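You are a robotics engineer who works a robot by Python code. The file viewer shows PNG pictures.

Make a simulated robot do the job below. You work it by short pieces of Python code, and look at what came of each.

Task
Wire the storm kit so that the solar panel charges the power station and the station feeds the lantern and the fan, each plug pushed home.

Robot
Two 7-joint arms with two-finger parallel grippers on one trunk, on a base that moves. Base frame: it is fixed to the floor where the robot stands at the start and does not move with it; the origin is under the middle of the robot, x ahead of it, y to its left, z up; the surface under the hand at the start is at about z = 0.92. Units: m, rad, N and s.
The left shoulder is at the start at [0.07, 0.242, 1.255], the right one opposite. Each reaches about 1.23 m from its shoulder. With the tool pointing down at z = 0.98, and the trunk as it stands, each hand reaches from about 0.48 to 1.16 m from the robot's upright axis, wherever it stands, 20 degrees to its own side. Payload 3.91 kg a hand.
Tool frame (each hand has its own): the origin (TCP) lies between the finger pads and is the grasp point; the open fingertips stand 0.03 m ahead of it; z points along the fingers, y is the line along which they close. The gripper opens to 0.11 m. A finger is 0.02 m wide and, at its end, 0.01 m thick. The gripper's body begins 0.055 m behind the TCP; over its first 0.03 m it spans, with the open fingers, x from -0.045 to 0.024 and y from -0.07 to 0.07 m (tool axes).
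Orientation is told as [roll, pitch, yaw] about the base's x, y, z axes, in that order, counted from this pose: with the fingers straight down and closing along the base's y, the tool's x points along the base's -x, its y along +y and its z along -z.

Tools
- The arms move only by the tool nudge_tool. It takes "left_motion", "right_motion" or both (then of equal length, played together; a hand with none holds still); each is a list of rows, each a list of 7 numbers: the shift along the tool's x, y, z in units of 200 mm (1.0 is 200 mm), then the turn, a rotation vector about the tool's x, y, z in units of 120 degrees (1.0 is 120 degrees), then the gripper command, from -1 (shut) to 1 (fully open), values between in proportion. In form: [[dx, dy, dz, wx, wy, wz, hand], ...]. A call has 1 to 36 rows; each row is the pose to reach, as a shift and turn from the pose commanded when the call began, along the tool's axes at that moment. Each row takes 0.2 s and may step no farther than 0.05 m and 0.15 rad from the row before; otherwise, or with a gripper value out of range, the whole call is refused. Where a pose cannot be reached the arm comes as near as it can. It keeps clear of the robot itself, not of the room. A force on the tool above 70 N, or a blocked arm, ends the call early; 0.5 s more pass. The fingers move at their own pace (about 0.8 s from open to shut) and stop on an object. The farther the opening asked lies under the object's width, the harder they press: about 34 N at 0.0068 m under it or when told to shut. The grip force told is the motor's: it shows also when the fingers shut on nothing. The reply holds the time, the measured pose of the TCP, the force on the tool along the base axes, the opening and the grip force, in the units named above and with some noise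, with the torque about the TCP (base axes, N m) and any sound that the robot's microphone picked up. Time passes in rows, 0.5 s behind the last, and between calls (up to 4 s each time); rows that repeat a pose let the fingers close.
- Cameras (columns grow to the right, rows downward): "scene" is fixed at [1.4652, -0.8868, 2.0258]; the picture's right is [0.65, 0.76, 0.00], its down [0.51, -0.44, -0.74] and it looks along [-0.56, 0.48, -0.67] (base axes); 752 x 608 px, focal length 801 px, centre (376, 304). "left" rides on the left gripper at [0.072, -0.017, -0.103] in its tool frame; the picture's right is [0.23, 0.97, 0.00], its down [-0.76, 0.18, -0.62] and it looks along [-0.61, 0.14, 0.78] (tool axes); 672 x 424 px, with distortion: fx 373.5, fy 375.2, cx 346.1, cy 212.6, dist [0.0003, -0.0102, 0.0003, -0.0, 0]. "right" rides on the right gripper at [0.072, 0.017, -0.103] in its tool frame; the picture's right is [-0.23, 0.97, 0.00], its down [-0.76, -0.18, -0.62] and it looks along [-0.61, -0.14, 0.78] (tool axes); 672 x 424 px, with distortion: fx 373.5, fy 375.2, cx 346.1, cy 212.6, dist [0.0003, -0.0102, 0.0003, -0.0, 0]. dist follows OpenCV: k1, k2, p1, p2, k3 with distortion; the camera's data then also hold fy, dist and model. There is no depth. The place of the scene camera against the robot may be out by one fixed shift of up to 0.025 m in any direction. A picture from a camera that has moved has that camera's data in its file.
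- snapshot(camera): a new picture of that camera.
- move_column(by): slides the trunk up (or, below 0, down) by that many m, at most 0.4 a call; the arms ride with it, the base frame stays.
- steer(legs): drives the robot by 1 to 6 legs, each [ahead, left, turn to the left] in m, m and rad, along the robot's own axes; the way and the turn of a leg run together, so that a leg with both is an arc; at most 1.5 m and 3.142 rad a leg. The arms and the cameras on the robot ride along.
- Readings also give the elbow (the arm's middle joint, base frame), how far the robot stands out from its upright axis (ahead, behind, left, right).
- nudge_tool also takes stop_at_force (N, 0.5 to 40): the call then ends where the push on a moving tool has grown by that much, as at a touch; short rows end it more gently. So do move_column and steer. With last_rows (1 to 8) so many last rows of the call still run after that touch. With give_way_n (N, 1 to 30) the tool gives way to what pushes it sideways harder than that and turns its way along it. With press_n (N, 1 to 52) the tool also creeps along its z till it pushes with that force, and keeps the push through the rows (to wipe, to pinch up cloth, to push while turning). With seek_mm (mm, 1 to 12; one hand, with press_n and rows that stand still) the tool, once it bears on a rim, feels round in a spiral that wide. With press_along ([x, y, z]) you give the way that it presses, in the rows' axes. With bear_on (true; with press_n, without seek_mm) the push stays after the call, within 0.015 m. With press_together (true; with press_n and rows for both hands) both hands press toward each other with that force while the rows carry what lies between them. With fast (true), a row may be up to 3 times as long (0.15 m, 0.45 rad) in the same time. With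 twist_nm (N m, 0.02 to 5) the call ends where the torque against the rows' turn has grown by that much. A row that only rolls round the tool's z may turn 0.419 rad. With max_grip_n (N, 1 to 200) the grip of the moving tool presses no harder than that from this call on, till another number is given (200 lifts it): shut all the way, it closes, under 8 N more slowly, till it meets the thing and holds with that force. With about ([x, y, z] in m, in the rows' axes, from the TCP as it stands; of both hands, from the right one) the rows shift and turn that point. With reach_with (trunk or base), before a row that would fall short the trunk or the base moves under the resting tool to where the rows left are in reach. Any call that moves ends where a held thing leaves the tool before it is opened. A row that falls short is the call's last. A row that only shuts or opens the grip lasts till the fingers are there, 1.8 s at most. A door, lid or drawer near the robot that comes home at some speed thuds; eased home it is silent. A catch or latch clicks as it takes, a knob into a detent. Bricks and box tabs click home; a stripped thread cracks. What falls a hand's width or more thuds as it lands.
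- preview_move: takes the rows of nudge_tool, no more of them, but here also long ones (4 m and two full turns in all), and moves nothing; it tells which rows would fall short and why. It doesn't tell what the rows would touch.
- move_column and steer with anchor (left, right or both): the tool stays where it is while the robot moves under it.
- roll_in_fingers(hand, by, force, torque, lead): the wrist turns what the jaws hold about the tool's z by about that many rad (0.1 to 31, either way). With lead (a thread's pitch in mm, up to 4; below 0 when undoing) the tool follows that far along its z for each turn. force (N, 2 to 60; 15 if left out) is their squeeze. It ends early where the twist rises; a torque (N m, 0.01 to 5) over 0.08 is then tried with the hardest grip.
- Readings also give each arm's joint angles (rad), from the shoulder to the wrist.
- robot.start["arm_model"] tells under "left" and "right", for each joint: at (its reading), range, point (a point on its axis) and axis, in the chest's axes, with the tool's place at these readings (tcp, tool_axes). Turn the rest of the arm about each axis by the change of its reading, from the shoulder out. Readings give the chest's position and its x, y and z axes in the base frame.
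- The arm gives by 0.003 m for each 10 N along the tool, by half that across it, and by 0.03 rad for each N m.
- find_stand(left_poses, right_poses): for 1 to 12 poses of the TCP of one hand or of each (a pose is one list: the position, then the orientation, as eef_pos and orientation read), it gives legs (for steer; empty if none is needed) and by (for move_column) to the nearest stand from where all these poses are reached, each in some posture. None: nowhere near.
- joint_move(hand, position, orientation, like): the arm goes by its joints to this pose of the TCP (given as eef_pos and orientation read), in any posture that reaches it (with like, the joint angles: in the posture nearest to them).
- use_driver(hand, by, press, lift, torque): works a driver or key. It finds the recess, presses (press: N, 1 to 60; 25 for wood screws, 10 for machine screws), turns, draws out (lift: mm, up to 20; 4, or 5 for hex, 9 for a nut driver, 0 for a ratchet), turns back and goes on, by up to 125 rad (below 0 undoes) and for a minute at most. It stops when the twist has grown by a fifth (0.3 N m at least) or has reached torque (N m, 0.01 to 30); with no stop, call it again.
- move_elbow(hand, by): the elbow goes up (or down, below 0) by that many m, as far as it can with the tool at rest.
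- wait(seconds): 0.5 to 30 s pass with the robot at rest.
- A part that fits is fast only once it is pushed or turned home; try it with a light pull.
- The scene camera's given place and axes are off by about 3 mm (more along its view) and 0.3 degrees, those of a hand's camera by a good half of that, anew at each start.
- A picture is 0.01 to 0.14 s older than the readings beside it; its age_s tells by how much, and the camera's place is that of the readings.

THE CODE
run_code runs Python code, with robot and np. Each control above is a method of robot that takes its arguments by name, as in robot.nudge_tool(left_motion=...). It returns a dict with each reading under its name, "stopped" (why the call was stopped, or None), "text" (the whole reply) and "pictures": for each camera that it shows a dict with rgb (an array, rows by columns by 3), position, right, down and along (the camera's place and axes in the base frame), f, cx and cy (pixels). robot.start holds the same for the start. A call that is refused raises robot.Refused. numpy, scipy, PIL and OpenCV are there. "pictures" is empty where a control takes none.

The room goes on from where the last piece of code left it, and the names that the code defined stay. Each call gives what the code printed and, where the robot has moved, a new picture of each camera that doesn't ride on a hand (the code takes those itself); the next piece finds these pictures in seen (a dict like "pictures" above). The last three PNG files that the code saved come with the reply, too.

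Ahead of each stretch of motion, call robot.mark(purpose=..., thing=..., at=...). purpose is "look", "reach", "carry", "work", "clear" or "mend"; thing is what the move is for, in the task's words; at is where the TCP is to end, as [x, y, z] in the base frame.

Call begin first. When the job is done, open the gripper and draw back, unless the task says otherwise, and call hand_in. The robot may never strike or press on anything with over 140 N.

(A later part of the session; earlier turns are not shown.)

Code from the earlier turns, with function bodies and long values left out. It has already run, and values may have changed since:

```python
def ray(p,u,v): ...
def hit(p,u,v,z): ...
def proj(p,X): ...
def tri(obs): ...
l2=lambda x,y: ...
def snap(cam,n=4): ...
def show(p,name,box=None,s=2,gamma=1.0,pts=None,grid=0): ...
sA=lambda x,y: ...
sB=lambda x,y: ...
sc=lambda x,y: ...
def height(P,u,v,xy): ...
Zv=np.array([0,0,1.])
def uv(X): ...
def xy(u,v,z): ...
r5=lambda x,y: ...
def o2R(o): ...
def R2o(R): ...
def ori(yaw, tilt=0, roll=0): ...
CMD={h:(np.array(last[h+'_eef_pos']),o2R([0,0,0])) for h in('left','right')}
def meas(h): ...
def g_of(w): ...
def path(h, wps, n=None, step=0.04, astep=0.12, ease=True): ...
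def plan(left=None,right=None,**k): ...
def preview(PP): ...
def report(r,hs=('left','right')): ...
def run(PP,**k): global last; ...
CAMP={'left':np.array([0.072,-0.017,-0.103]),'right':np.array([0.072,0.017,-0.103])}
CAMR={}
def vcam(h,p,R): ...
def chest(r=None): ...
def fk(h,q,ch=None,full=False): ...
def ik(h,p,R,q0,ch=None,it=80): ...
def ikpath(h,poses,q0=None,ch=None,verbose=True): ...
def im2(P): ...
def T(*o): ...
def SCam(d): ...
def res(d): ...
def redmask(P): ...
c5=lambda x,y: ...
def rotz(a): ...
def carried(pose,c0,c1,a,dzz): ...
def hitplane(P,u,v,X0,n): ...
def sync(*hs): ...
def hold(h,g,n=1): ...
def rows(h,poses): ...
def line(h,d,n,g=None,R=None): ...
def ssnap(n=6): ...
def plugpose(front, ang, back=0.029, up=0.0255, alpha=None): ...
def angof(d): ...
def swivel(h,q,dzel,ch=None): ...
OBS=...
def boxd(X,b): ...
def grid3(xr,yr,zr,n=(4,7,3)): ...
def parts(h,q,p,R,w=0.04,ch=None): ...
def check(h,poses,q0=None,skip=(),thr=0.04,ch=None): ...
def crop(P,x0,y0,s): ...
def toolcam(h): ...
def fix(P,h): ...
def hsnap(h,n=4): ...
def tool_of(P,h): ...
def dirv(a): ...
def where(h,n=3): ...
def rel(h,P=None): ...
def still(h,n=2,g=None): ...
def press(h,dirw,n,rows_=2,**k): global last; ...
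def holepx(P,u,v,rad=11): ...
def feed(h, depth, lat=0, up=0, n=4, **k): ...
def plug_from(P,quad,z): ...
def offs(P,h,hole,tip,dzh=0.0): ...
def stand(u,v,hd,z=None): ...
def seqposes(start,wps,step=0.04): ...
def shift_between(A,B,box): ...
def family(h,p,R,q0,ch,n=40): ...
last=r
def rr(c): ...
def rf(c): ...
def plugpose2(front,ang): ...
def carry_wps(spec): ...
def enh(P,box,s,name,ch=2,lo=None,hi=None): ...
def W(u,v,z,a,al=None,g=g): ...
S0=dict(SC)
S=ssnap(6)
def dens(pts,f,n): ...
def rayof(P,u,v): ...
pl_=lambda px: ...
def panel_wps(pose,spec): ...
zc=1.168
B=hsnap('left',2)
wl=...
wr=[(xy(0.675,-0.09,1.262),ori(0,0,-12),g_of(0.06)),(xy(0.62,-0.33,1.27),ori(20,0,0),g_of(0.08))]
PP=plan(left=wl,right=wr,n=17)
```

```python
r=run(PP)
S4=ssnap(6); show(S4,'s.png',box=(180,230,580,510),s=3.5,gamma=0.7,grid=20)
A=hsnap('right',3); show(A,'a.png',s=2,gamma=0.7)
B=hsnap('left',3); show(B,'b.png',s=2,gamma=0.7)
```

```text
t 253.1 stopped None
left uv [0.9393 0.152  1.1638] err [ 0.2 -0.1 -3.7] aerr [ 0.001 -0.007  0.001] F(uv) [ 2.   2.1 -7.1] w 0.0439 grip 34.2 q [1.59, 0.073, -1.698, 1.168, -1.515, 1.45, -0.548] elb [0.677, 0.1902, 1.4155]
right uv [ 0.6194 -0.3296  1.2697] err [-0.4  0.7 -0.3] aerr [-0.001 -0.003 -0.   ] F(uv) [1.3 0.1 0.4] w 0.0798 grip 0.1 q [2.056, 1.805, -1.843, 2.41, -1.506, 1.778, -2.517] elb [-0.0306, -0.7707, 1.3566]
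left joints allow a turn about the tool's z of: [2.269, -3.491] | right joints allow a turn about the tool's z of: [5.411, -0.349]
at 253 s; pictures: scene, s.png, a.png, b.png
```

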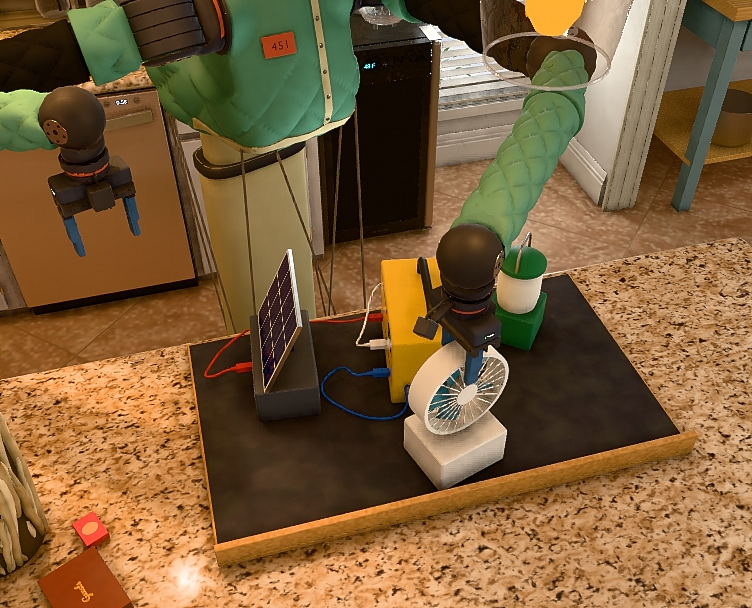

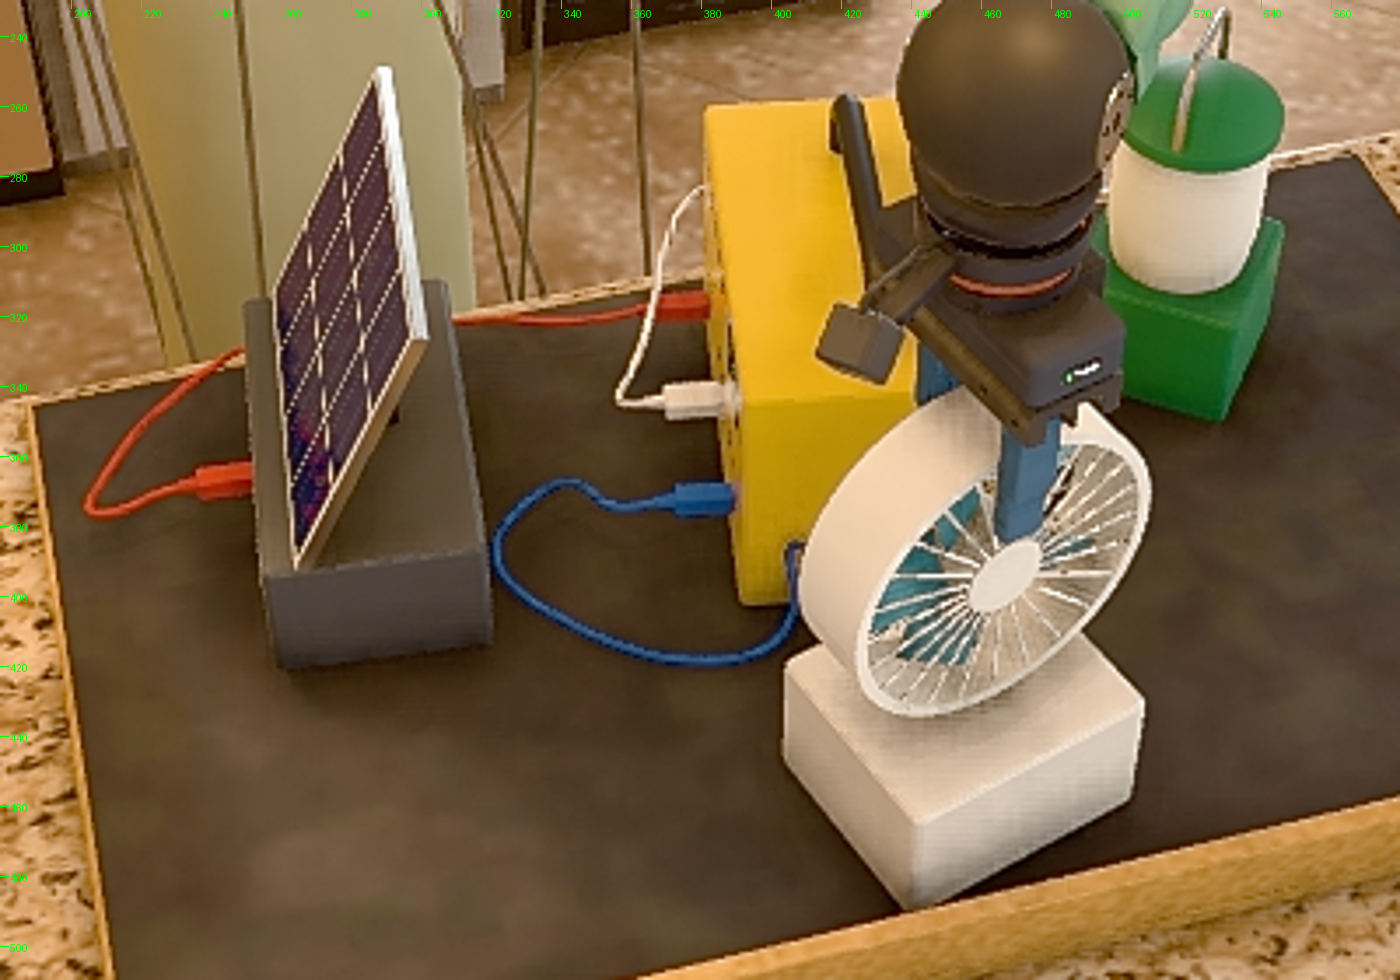

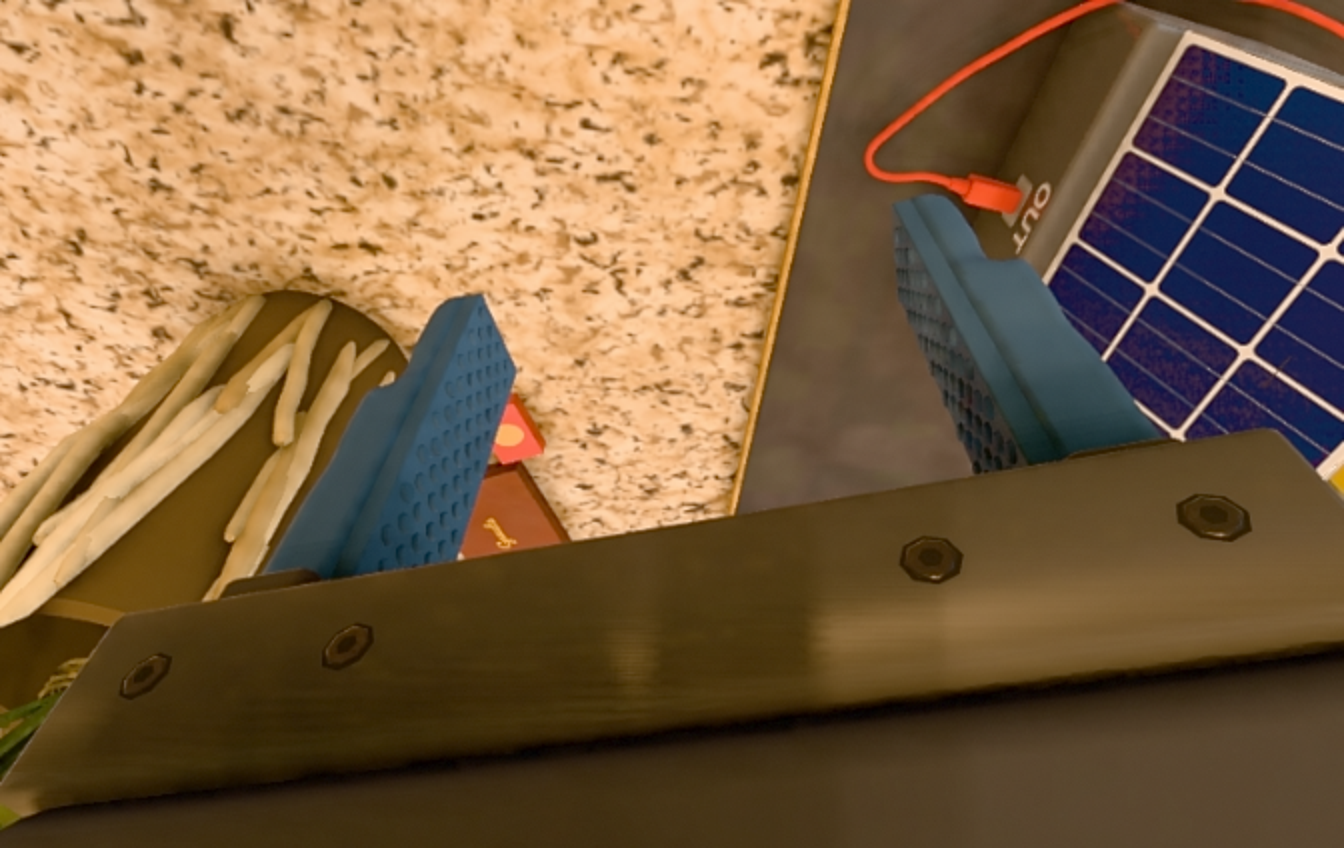

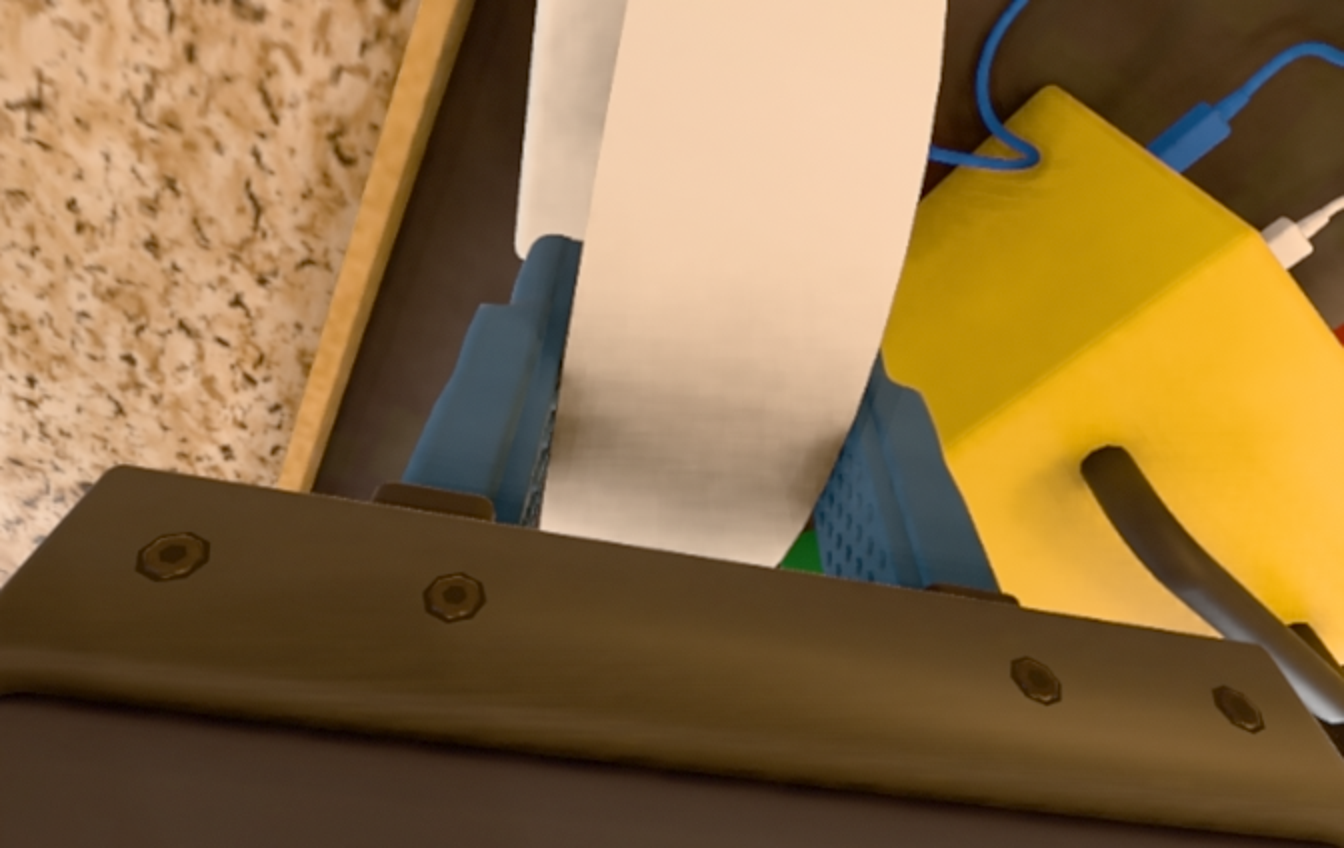

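```python
p1,R1=CMD['left']; g=g_of(0.07)
OBS['fanbase']=(0.939,0.152,16,0.055,0.065,0.93,1.003); OBS['fanhead']=(0.939,0.152,16,0.023,0.078,1.02,1.176)
r=run({'left':[(p1-Zv*0.002,R1,-1),(p1-Zv*0.0035,R1,-1)]})
p1=CMD['left'][0]
robot.mark(purpose='clear',thing='fan',at=[float(x) for x in xy(0.62,0.34,1.28)])
r=run({'left':[(p1,R1,g)]*3})
PP=plan(left=[(p1+Zv*0.06,R1,g),(xy(0.90,0.165,1.25),ori(102),g),(xy(0.81,0.19,1.26),ori(95),g_of(0.08))]); check('left',PP['left'][3:]); r=preview(PP)
if 'short' not in r['text']: r=run(PP)
B=hsnap('left',5); show(B,'b.png',s=2,gamma=0.7,grid=50)
```

```text
t 253.7 stopped None
left uv [0.9391 0.1521 1.1637] err [ 0.1  0.1 -0.3] aerr [-0.001 -0.007  0.001] F(uv) [ 3.6  2.6 -2.6] w 0.0439 grip 33.7 q [1.588, 0.073, -1.698, 1.166, -1.515, 1.45, -0.548] elb [0.677, 0.1902, 1.4155]
left joints allow a turn about the tool's z of: [2.269, -3.491]
t 255.5 stopped None
left uv [0.9392 0.1517 1.1637] err [ 0.  -0.3 -0.3] aerr [ 0.    -0.006  0.002] F(uv) [-0.5  0.1 -0.1] w 0.0699 grip 0.0 q [1.588, 0.073, -1.698, 1.164, -1.515, 1.45, -0.55] elb [0.6762, 0.1906, 1.4142]
left joints allow a turn about the tool's z of: [2.269, -3.491]
left q [ 1.69  0.29 -1.65  1.57 -1.46  1.53 -0.56] ikerr 0.0001 elbow [0.4784 0.5645 1.4683] {}
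8 rows: every row is in reach
t 257.5 stopped None
left uv [0.8078 0.1904 1.2556] err [-1.8  1.3 -4.4] aerr [-0.004 -0.005  0.001] F(uv) [ 0.4 -0.1 -0.5] w 0.0803 grip 0.0 q [1.684, 0.311, -1.639, 1.602, -1.473, 1.525, -0.543] elb [0.6723, 0.3182, 1.4669]
left joints allow a turn about the tool's z of: [2.443, -4.014]
at 258 s; pictures: scene, b.png
```

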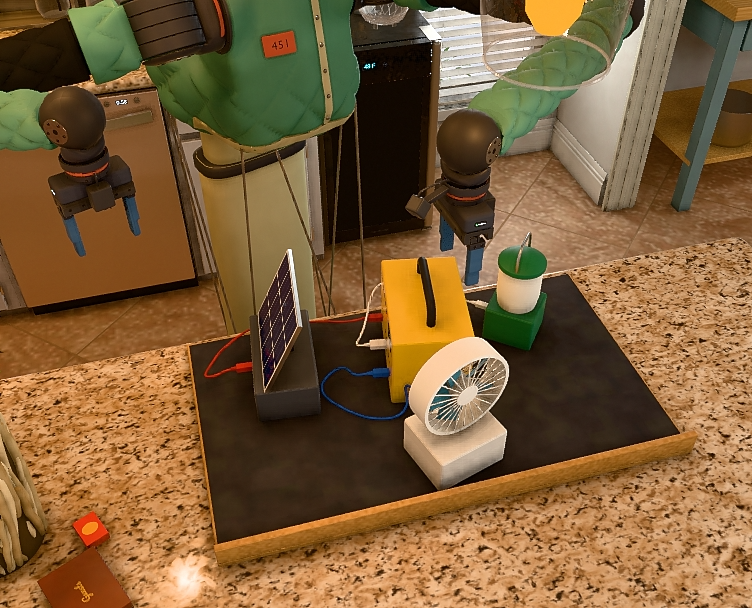

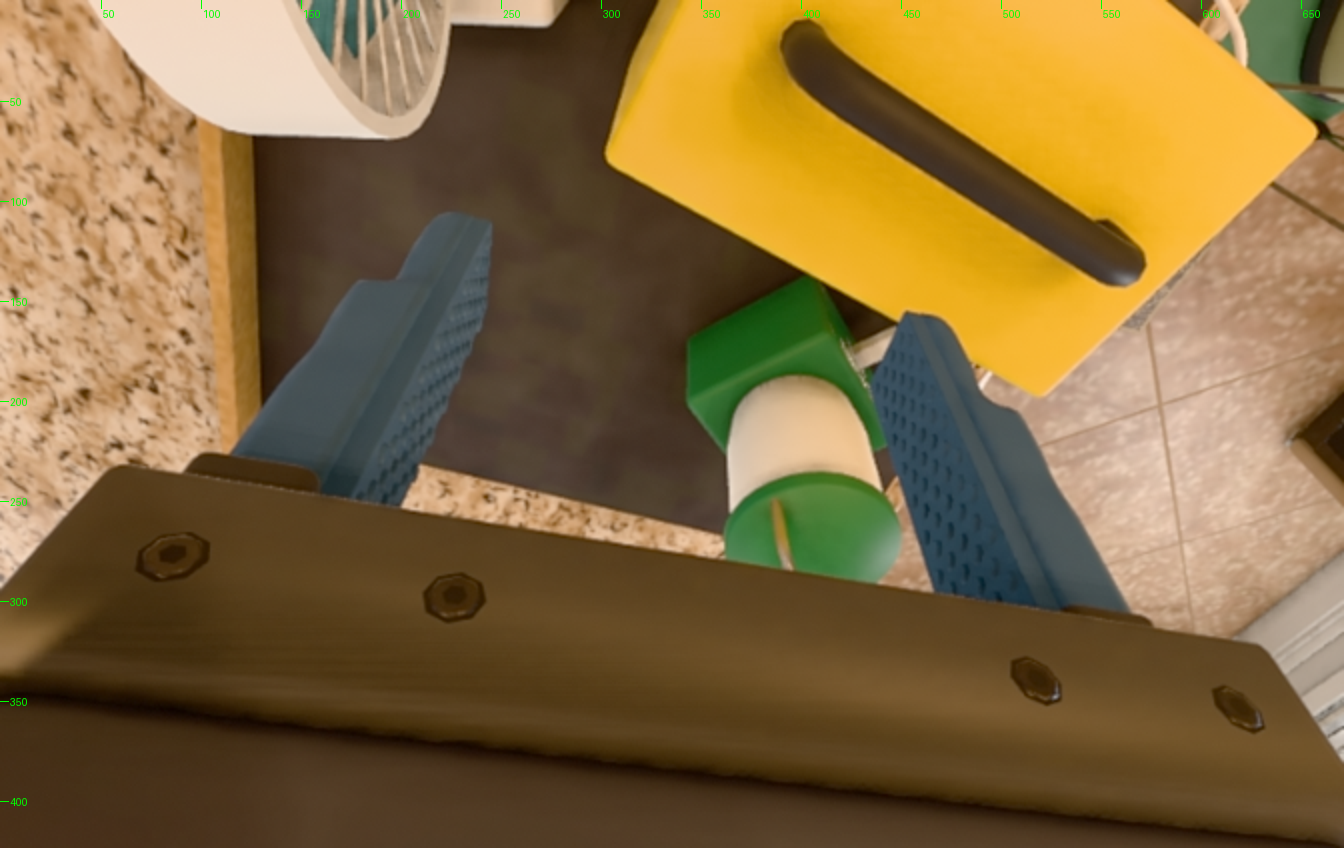

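```python
def vcam(h,p,R):
    Q=dict(B); M=R@CAMR[h]; Q['position']=p+R@CAMP[h]; Q['right'],Q['down'],Q['along']=M[:,0],M[:,1],M[:,2]; return Q
n_=dirv(196); sk=xy(0.939,0.152,0.9715)+n_*0.054; pts=np.array([sk,sk+n_*0.03])
for u,v,z,yaw in [(0.78,0.21,1.28,40),(0.78,0.21,1.28,20),(0.78,0.22,1.28,0),(0.77,0.22,1.29,10),(0.76,0.24,1.3,10)]:
    Q=vcam('left',xy(u,v,z),ori(yaw)); t=np.linspace(0,1,200)[:,None]
    print(u,v,z,yaw,np.round(proj(Q,pts)),[round(float(boxd(Q['position']+(x-Q['position'])*t,OBS['station']).min()),3) for x in pts])
```

```text
0.78 0.21 1.28 40 [[216.  19.]
 [230.  -8.]] [0.025, 0.007]
0.78 0.21 1.28 20 [[234.  64.]
 [238.  35.]] [0.02, 0.002]
0.78 0.22 1.28 0 [[253.  97.]
 [247.  69.]] [0.016, -0.001]
0.77 0.22 1.29 10 [[238.  84.]
 [237.  57.]] [0.016, -0.002]
0.76 0.24 1.3 10 [[221.  82.]
 [219.  56.]] [0.014, -0.003]
at 258 s; pictures: none, as the robot has not moved
```

```python
PP=plan(left=[(xy(0.785,0.215,1.28),ori(18),g_of(0.08))]); check('left',PP['left']); r=preview(PP)
if 'short' not in r['text']: r=run(PP)
B=hsnap('left',8); show(B,'b.png',box=(170,0,330,130),s=8,gamma=0.7,grid=20); show(B,'a.png',s=2,gamma=0.7)
print(np.round(proj(B,pts),1))
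```

```text
left q [ 1.67  0.36 -1.59  1.64 -1.48  1.58 -1.9 ] ikerr 0.0 elbow [0.4571 0.5932 1.4613] {}
14 rows: every row is in reach
t 260.7 stopped None
left uv [0.7833 0.2142 1.2746] err [-1.8 -0.  -5.4] aerr [0.006 0.    0.003] F(uv) [-0.8  0.4 -0.5] w 0.0803 grip 0.2 q [1.679, 0.372, -1.595, 1.672, -1.475, 1.576, -1.873] elb [0.6655, 0.3504, 1.4661]
left joints allow a turn about the tool's z of: [1.047, -4.887]
[[232.6  63.6]
 [235.1  34. ]]
at 261 s; pictures: scene, b.png, a.png
```

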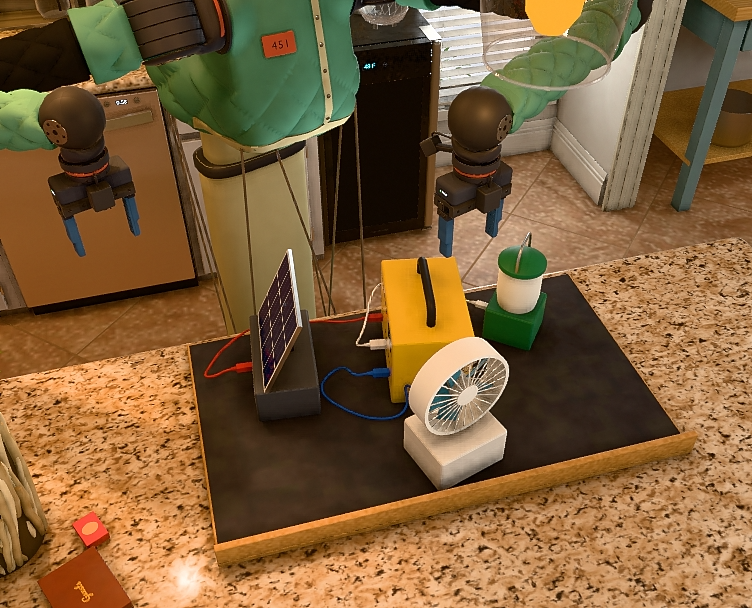

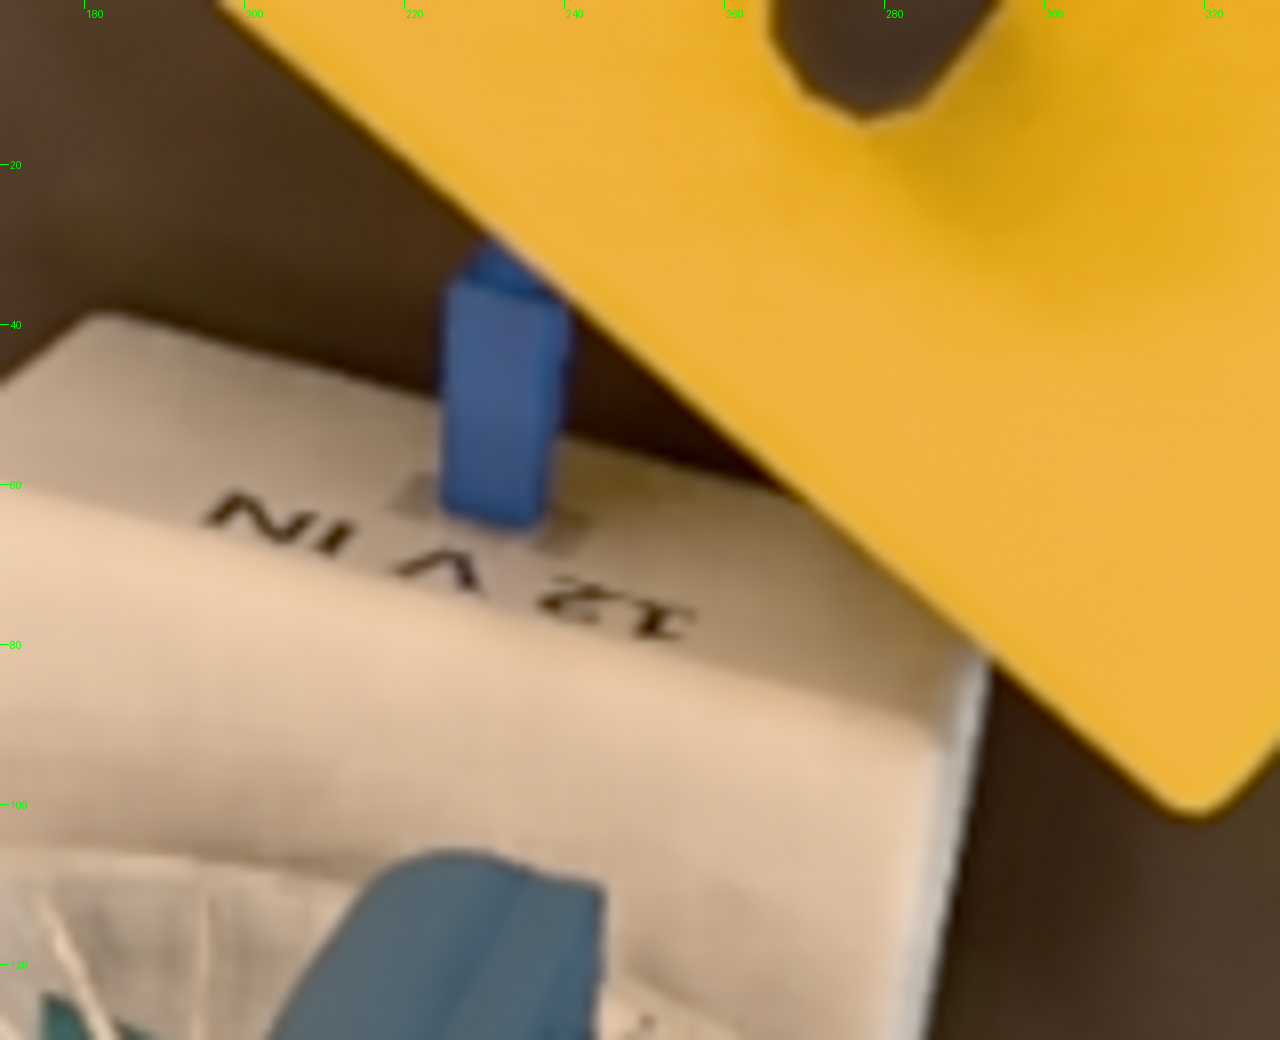

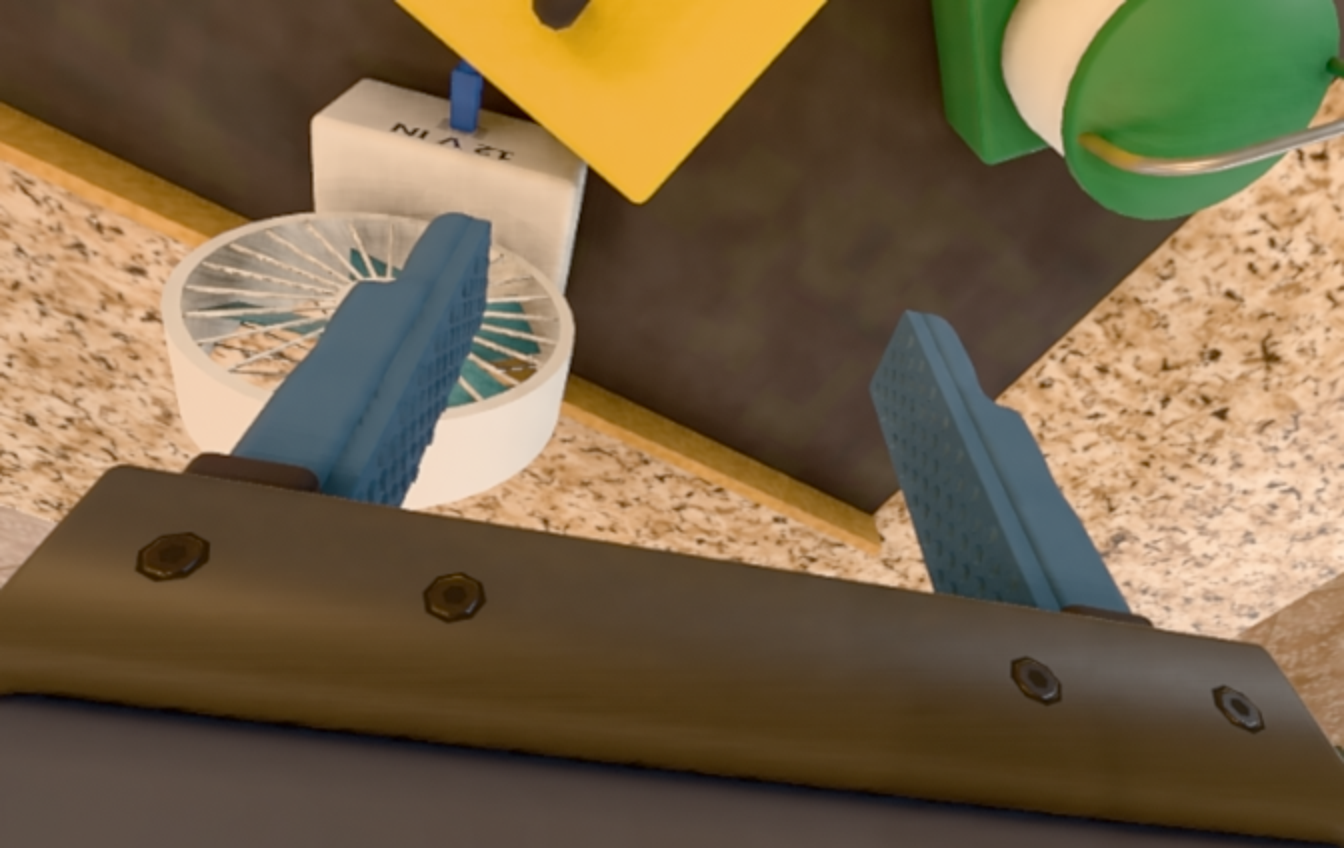

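```python
PP=plan(left=[(xy(0.56,0.36,1.29),ori(15),g_of(0.08))]); check('left',PP['left']); r=preview(PP)
robot.mark(purpose='clear',thing='storm kit',at=[float(x) for x in xy(0.56,0.36,1.29)])
if 'short' not in r['text']: r=run(PP)
B=hsnap('left',6); show(B,'b.png',s=2,gamma=0.7,grid=50)
SF=ssnap(10); show(SF,'s.png',box=(180,220,580,510),s=3.5,gamma=0.7,grid=20); show(S0,'s0.png',box=(180,220,580,510),s=3.5,gamma=0.7,grid=20)
```

```text
left q [ 1.71  0.84 -1.58  2.18 -1.44  1.6  -1.88] ikerr 0.0002 elbow [0.2573 0.7583 1.4622] {}
9 rows: every row is in reach
t 263.0 stopped None
left uv [0.5607 0.3589 1.2854] err [ 0.1 -1.3 -4.6] aerr [-0.001 -0.003  0.003] F(uv) [-0.7  0.  -0.2] w 0.0803 grip 0.0 q [1.703, 0.846, -1.571, 2.201, -1.45, 1.593, -1.868] elb [0.5571, 0.5783, 1.4586]
left joints allow a turn about the tool's z of: [1.047, -4.887]
at 263 s; pictures: scene, b.png, s.png, s0.png
```

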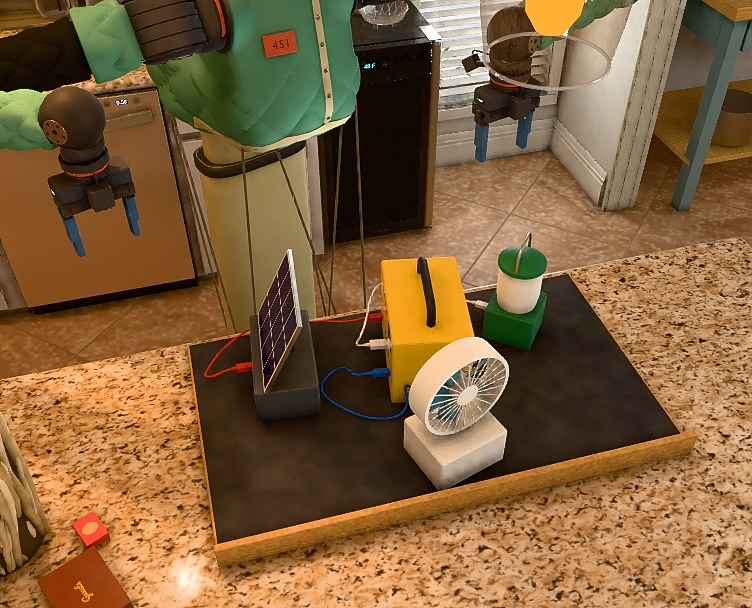

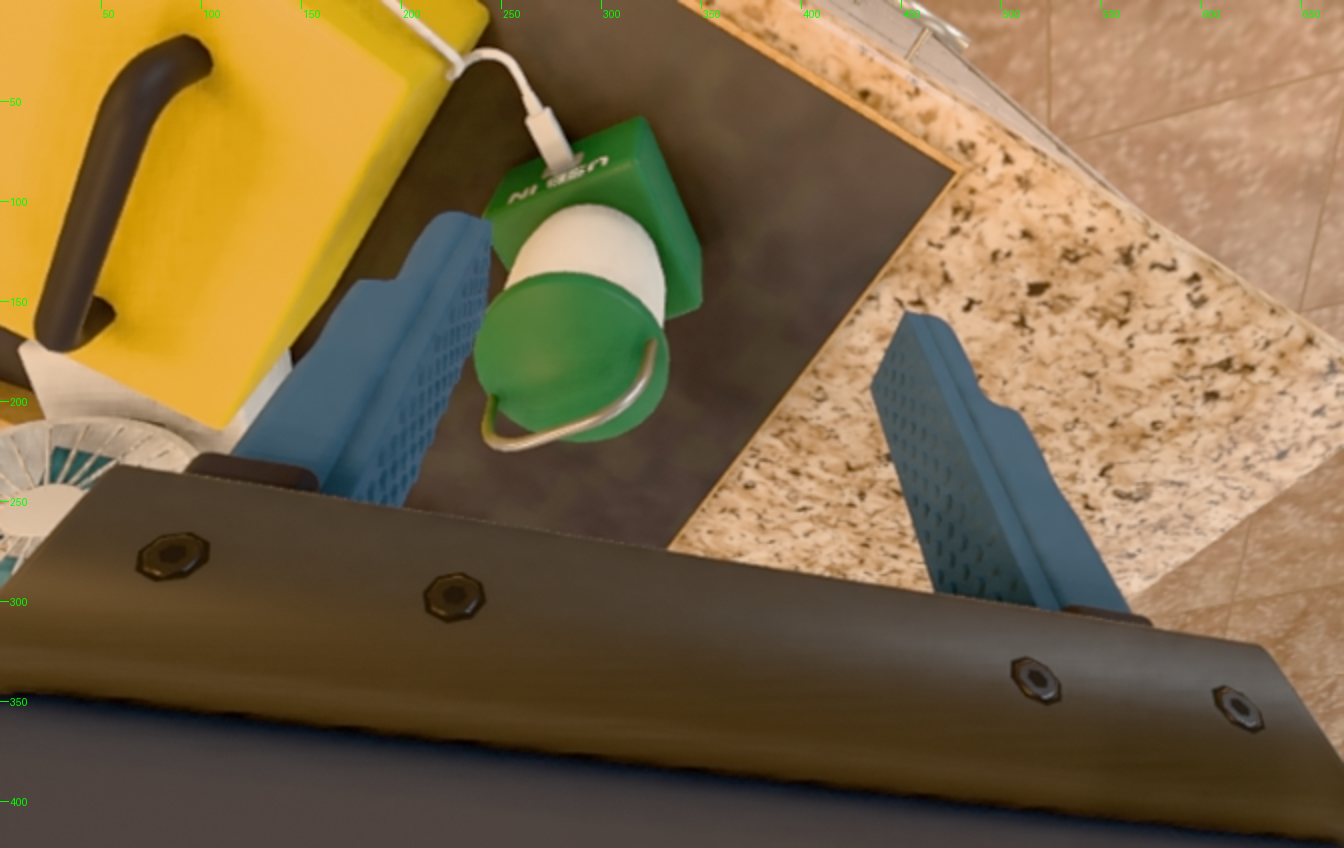

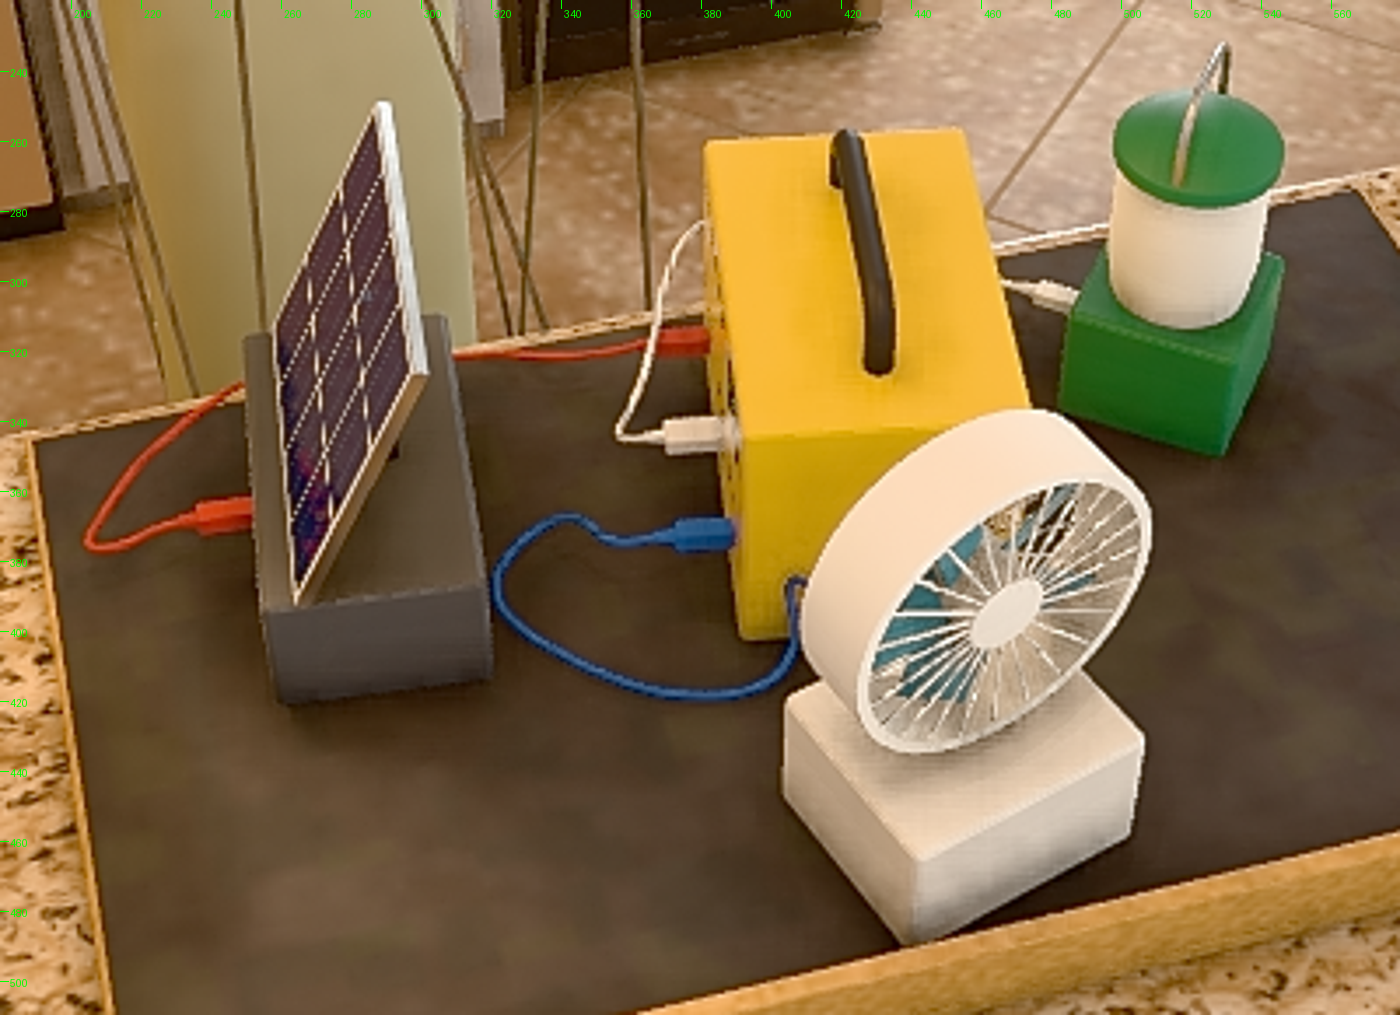

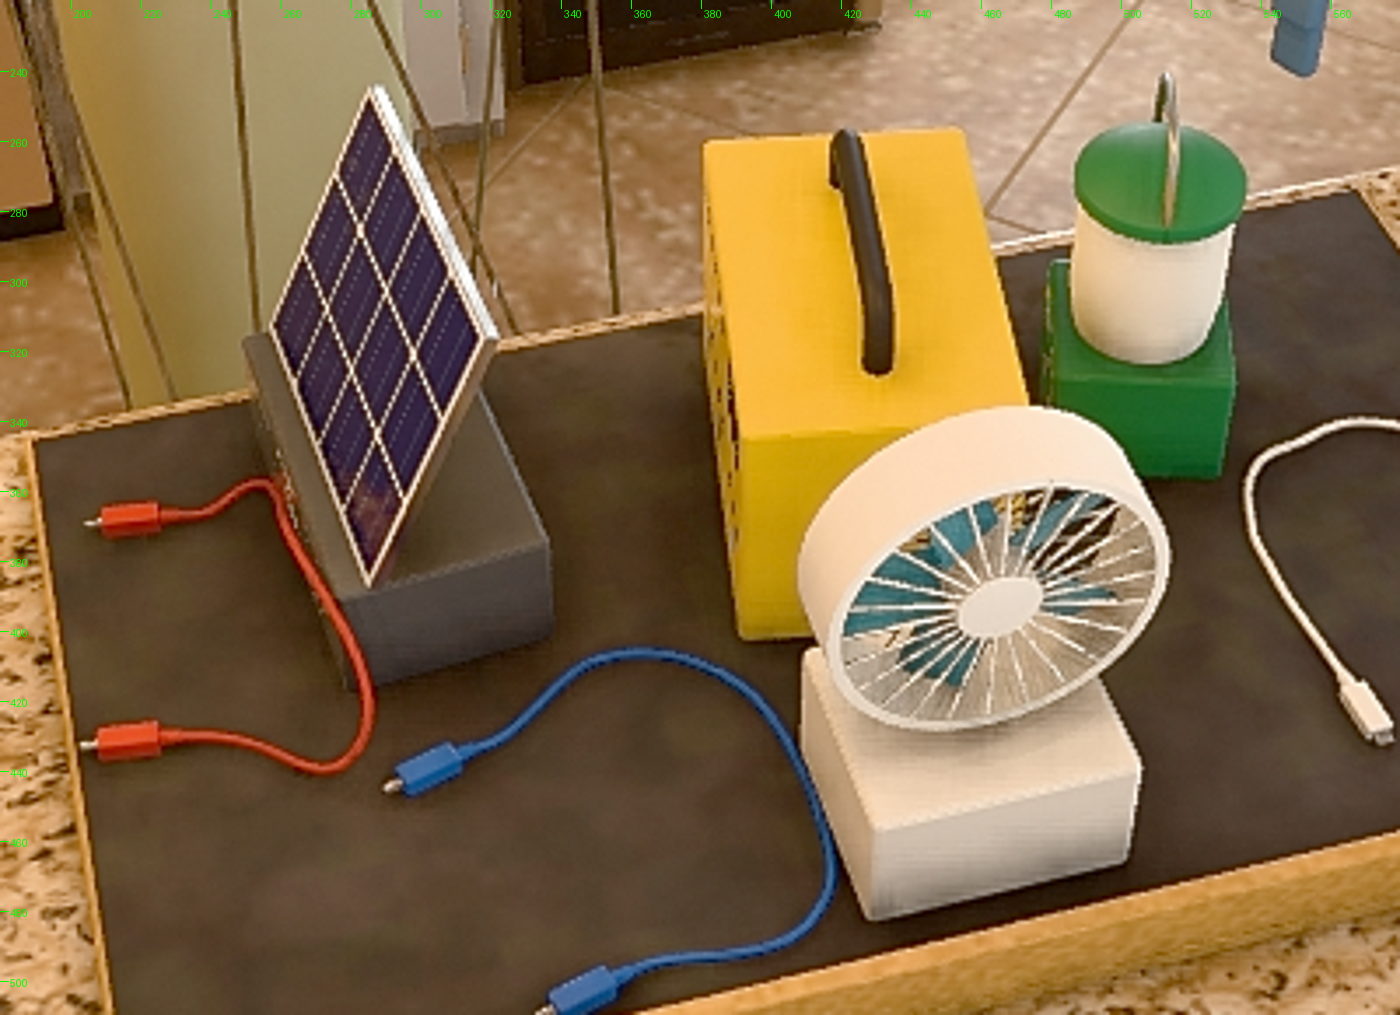

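```python
c0=crop(S0,180,220,3.5); c1=crop(SF,180,220,3.5)
def cmp(name,a,b,z):
    A_=[hit(*c0(*p),z) for p in a]; B_=[hit(*c1(*p),z) for p in b]
    return A_,B_
A_,B_=cmp('panel',[(375,88),(490,338)],[(383,102),(420,373)],1.151)
a0=angof(A_[1]-A_[0]); a1=angof(B_[1]-B_[0]); ca=(A_[0]+A_[1])/2-dirv(a0+90)*0.029; cb=(B_[0]+B_[1])/2-dirv(a1+90)*0.029
print('panel shift %.3f turn %.1f len %.4f %.4f'%(np.linalg.norm(ca-cb),a1-a0,np.linalg.norm(A_[0]-A_[1]),np.linalg.norm(B_[0]-B_[1])))
A_,B_=cmp('fan',[(876,828),(1141,765)],[(920,862),(1145,738)],1.0015)
a0=angof(A_[1]-A_[0]); a1=angof(B_[1]-B_[0]); ca=(A_[0]+A_[1])/2+dirv(a0+90)*0.054; cb=(B_[0]+B_[1])/2+dirv(a1+90)*0.054
print('fan shift %.3f turn %.1f'%(np.linalg.norm(ca-cb),a1-a0))
A_,B_=cmp('lantern',[(1160,182)],[(1198,148)],1.105); print('lantern shift %.3f'%np.linalg.norm(A_[0]-B_[0]))
print('station',shift_between(S0,SF,(385,255,460,330)),'small box',shift_between(S0,SF,(70,510,112,550)))
A=hsnap('right',8)
show(A,'a.png',box=(465,70,540,130),s=12,gamma=0.8); show(B,'b.png',box=(245,35,315,110),s=12,gamma=0.8); show(SF,'s.png',box=(350,300,410,390),s=11,gamma=0.8)
```

```text
panel shift 0.018 turn -10.6 len 0.1973 0.1995
fan shift 0.009 turn 16.8
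lantern shift 0.036
station (array([0.1667, 0.    ]), 0.99) small box (array([0., 0.]), 0.95)
at 263 s; pictures: a.png, b.png, s.png
```

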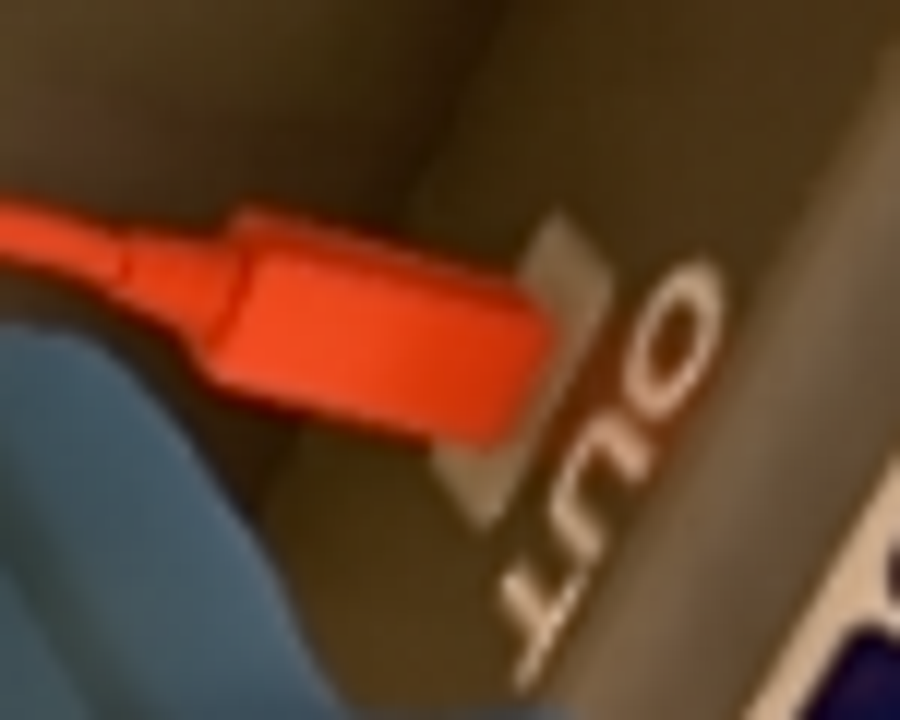

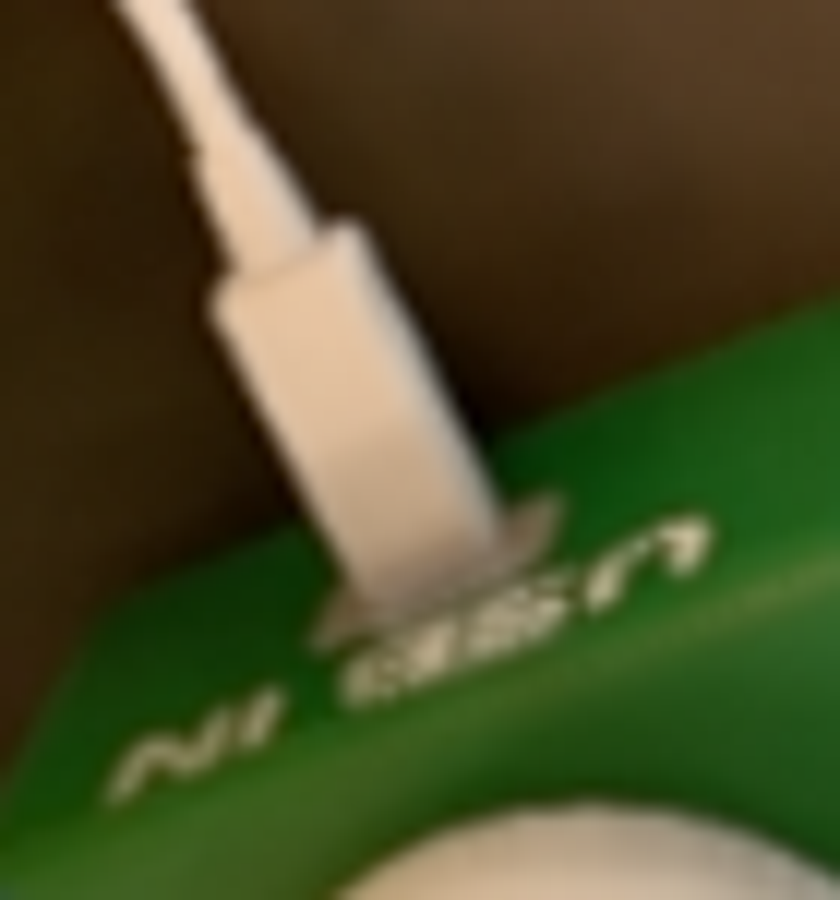

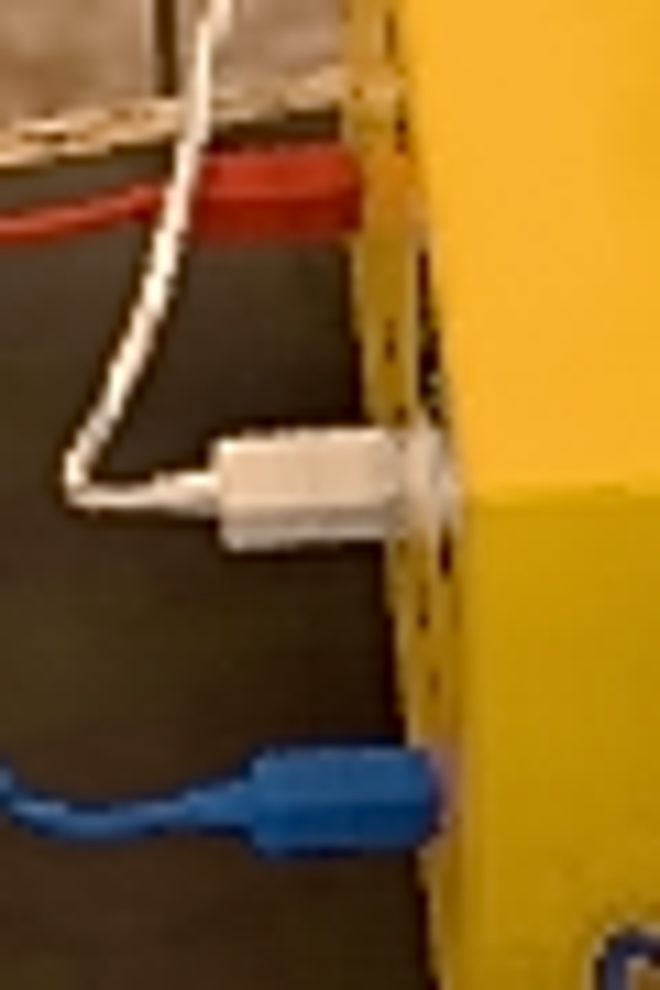

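```python
for n,b in [('red',(367,310,386,324)),('white',(366,336,388,351)),('blue',(370,365,391,380))]: print(n,shift_between(S,SF,b))
print(last['left_gripper_width'],last['right_gripper_width'],uv(meas('left')[0]),uv(meas('right')[0]))
```

```text
red (array([0., 0.]), 0.97)
white (array([0., 0.]), 0.99)
blue (array([0., 0.]), 0.97)
0.0803 0.0798 [0.5607 0.3589 1.2854] [ 0.6187 -0.3296  1.2706]
at 263 s; pictures: none, as the robot has not moved
```

Request:
hand_in()

```text
Handed in.
```

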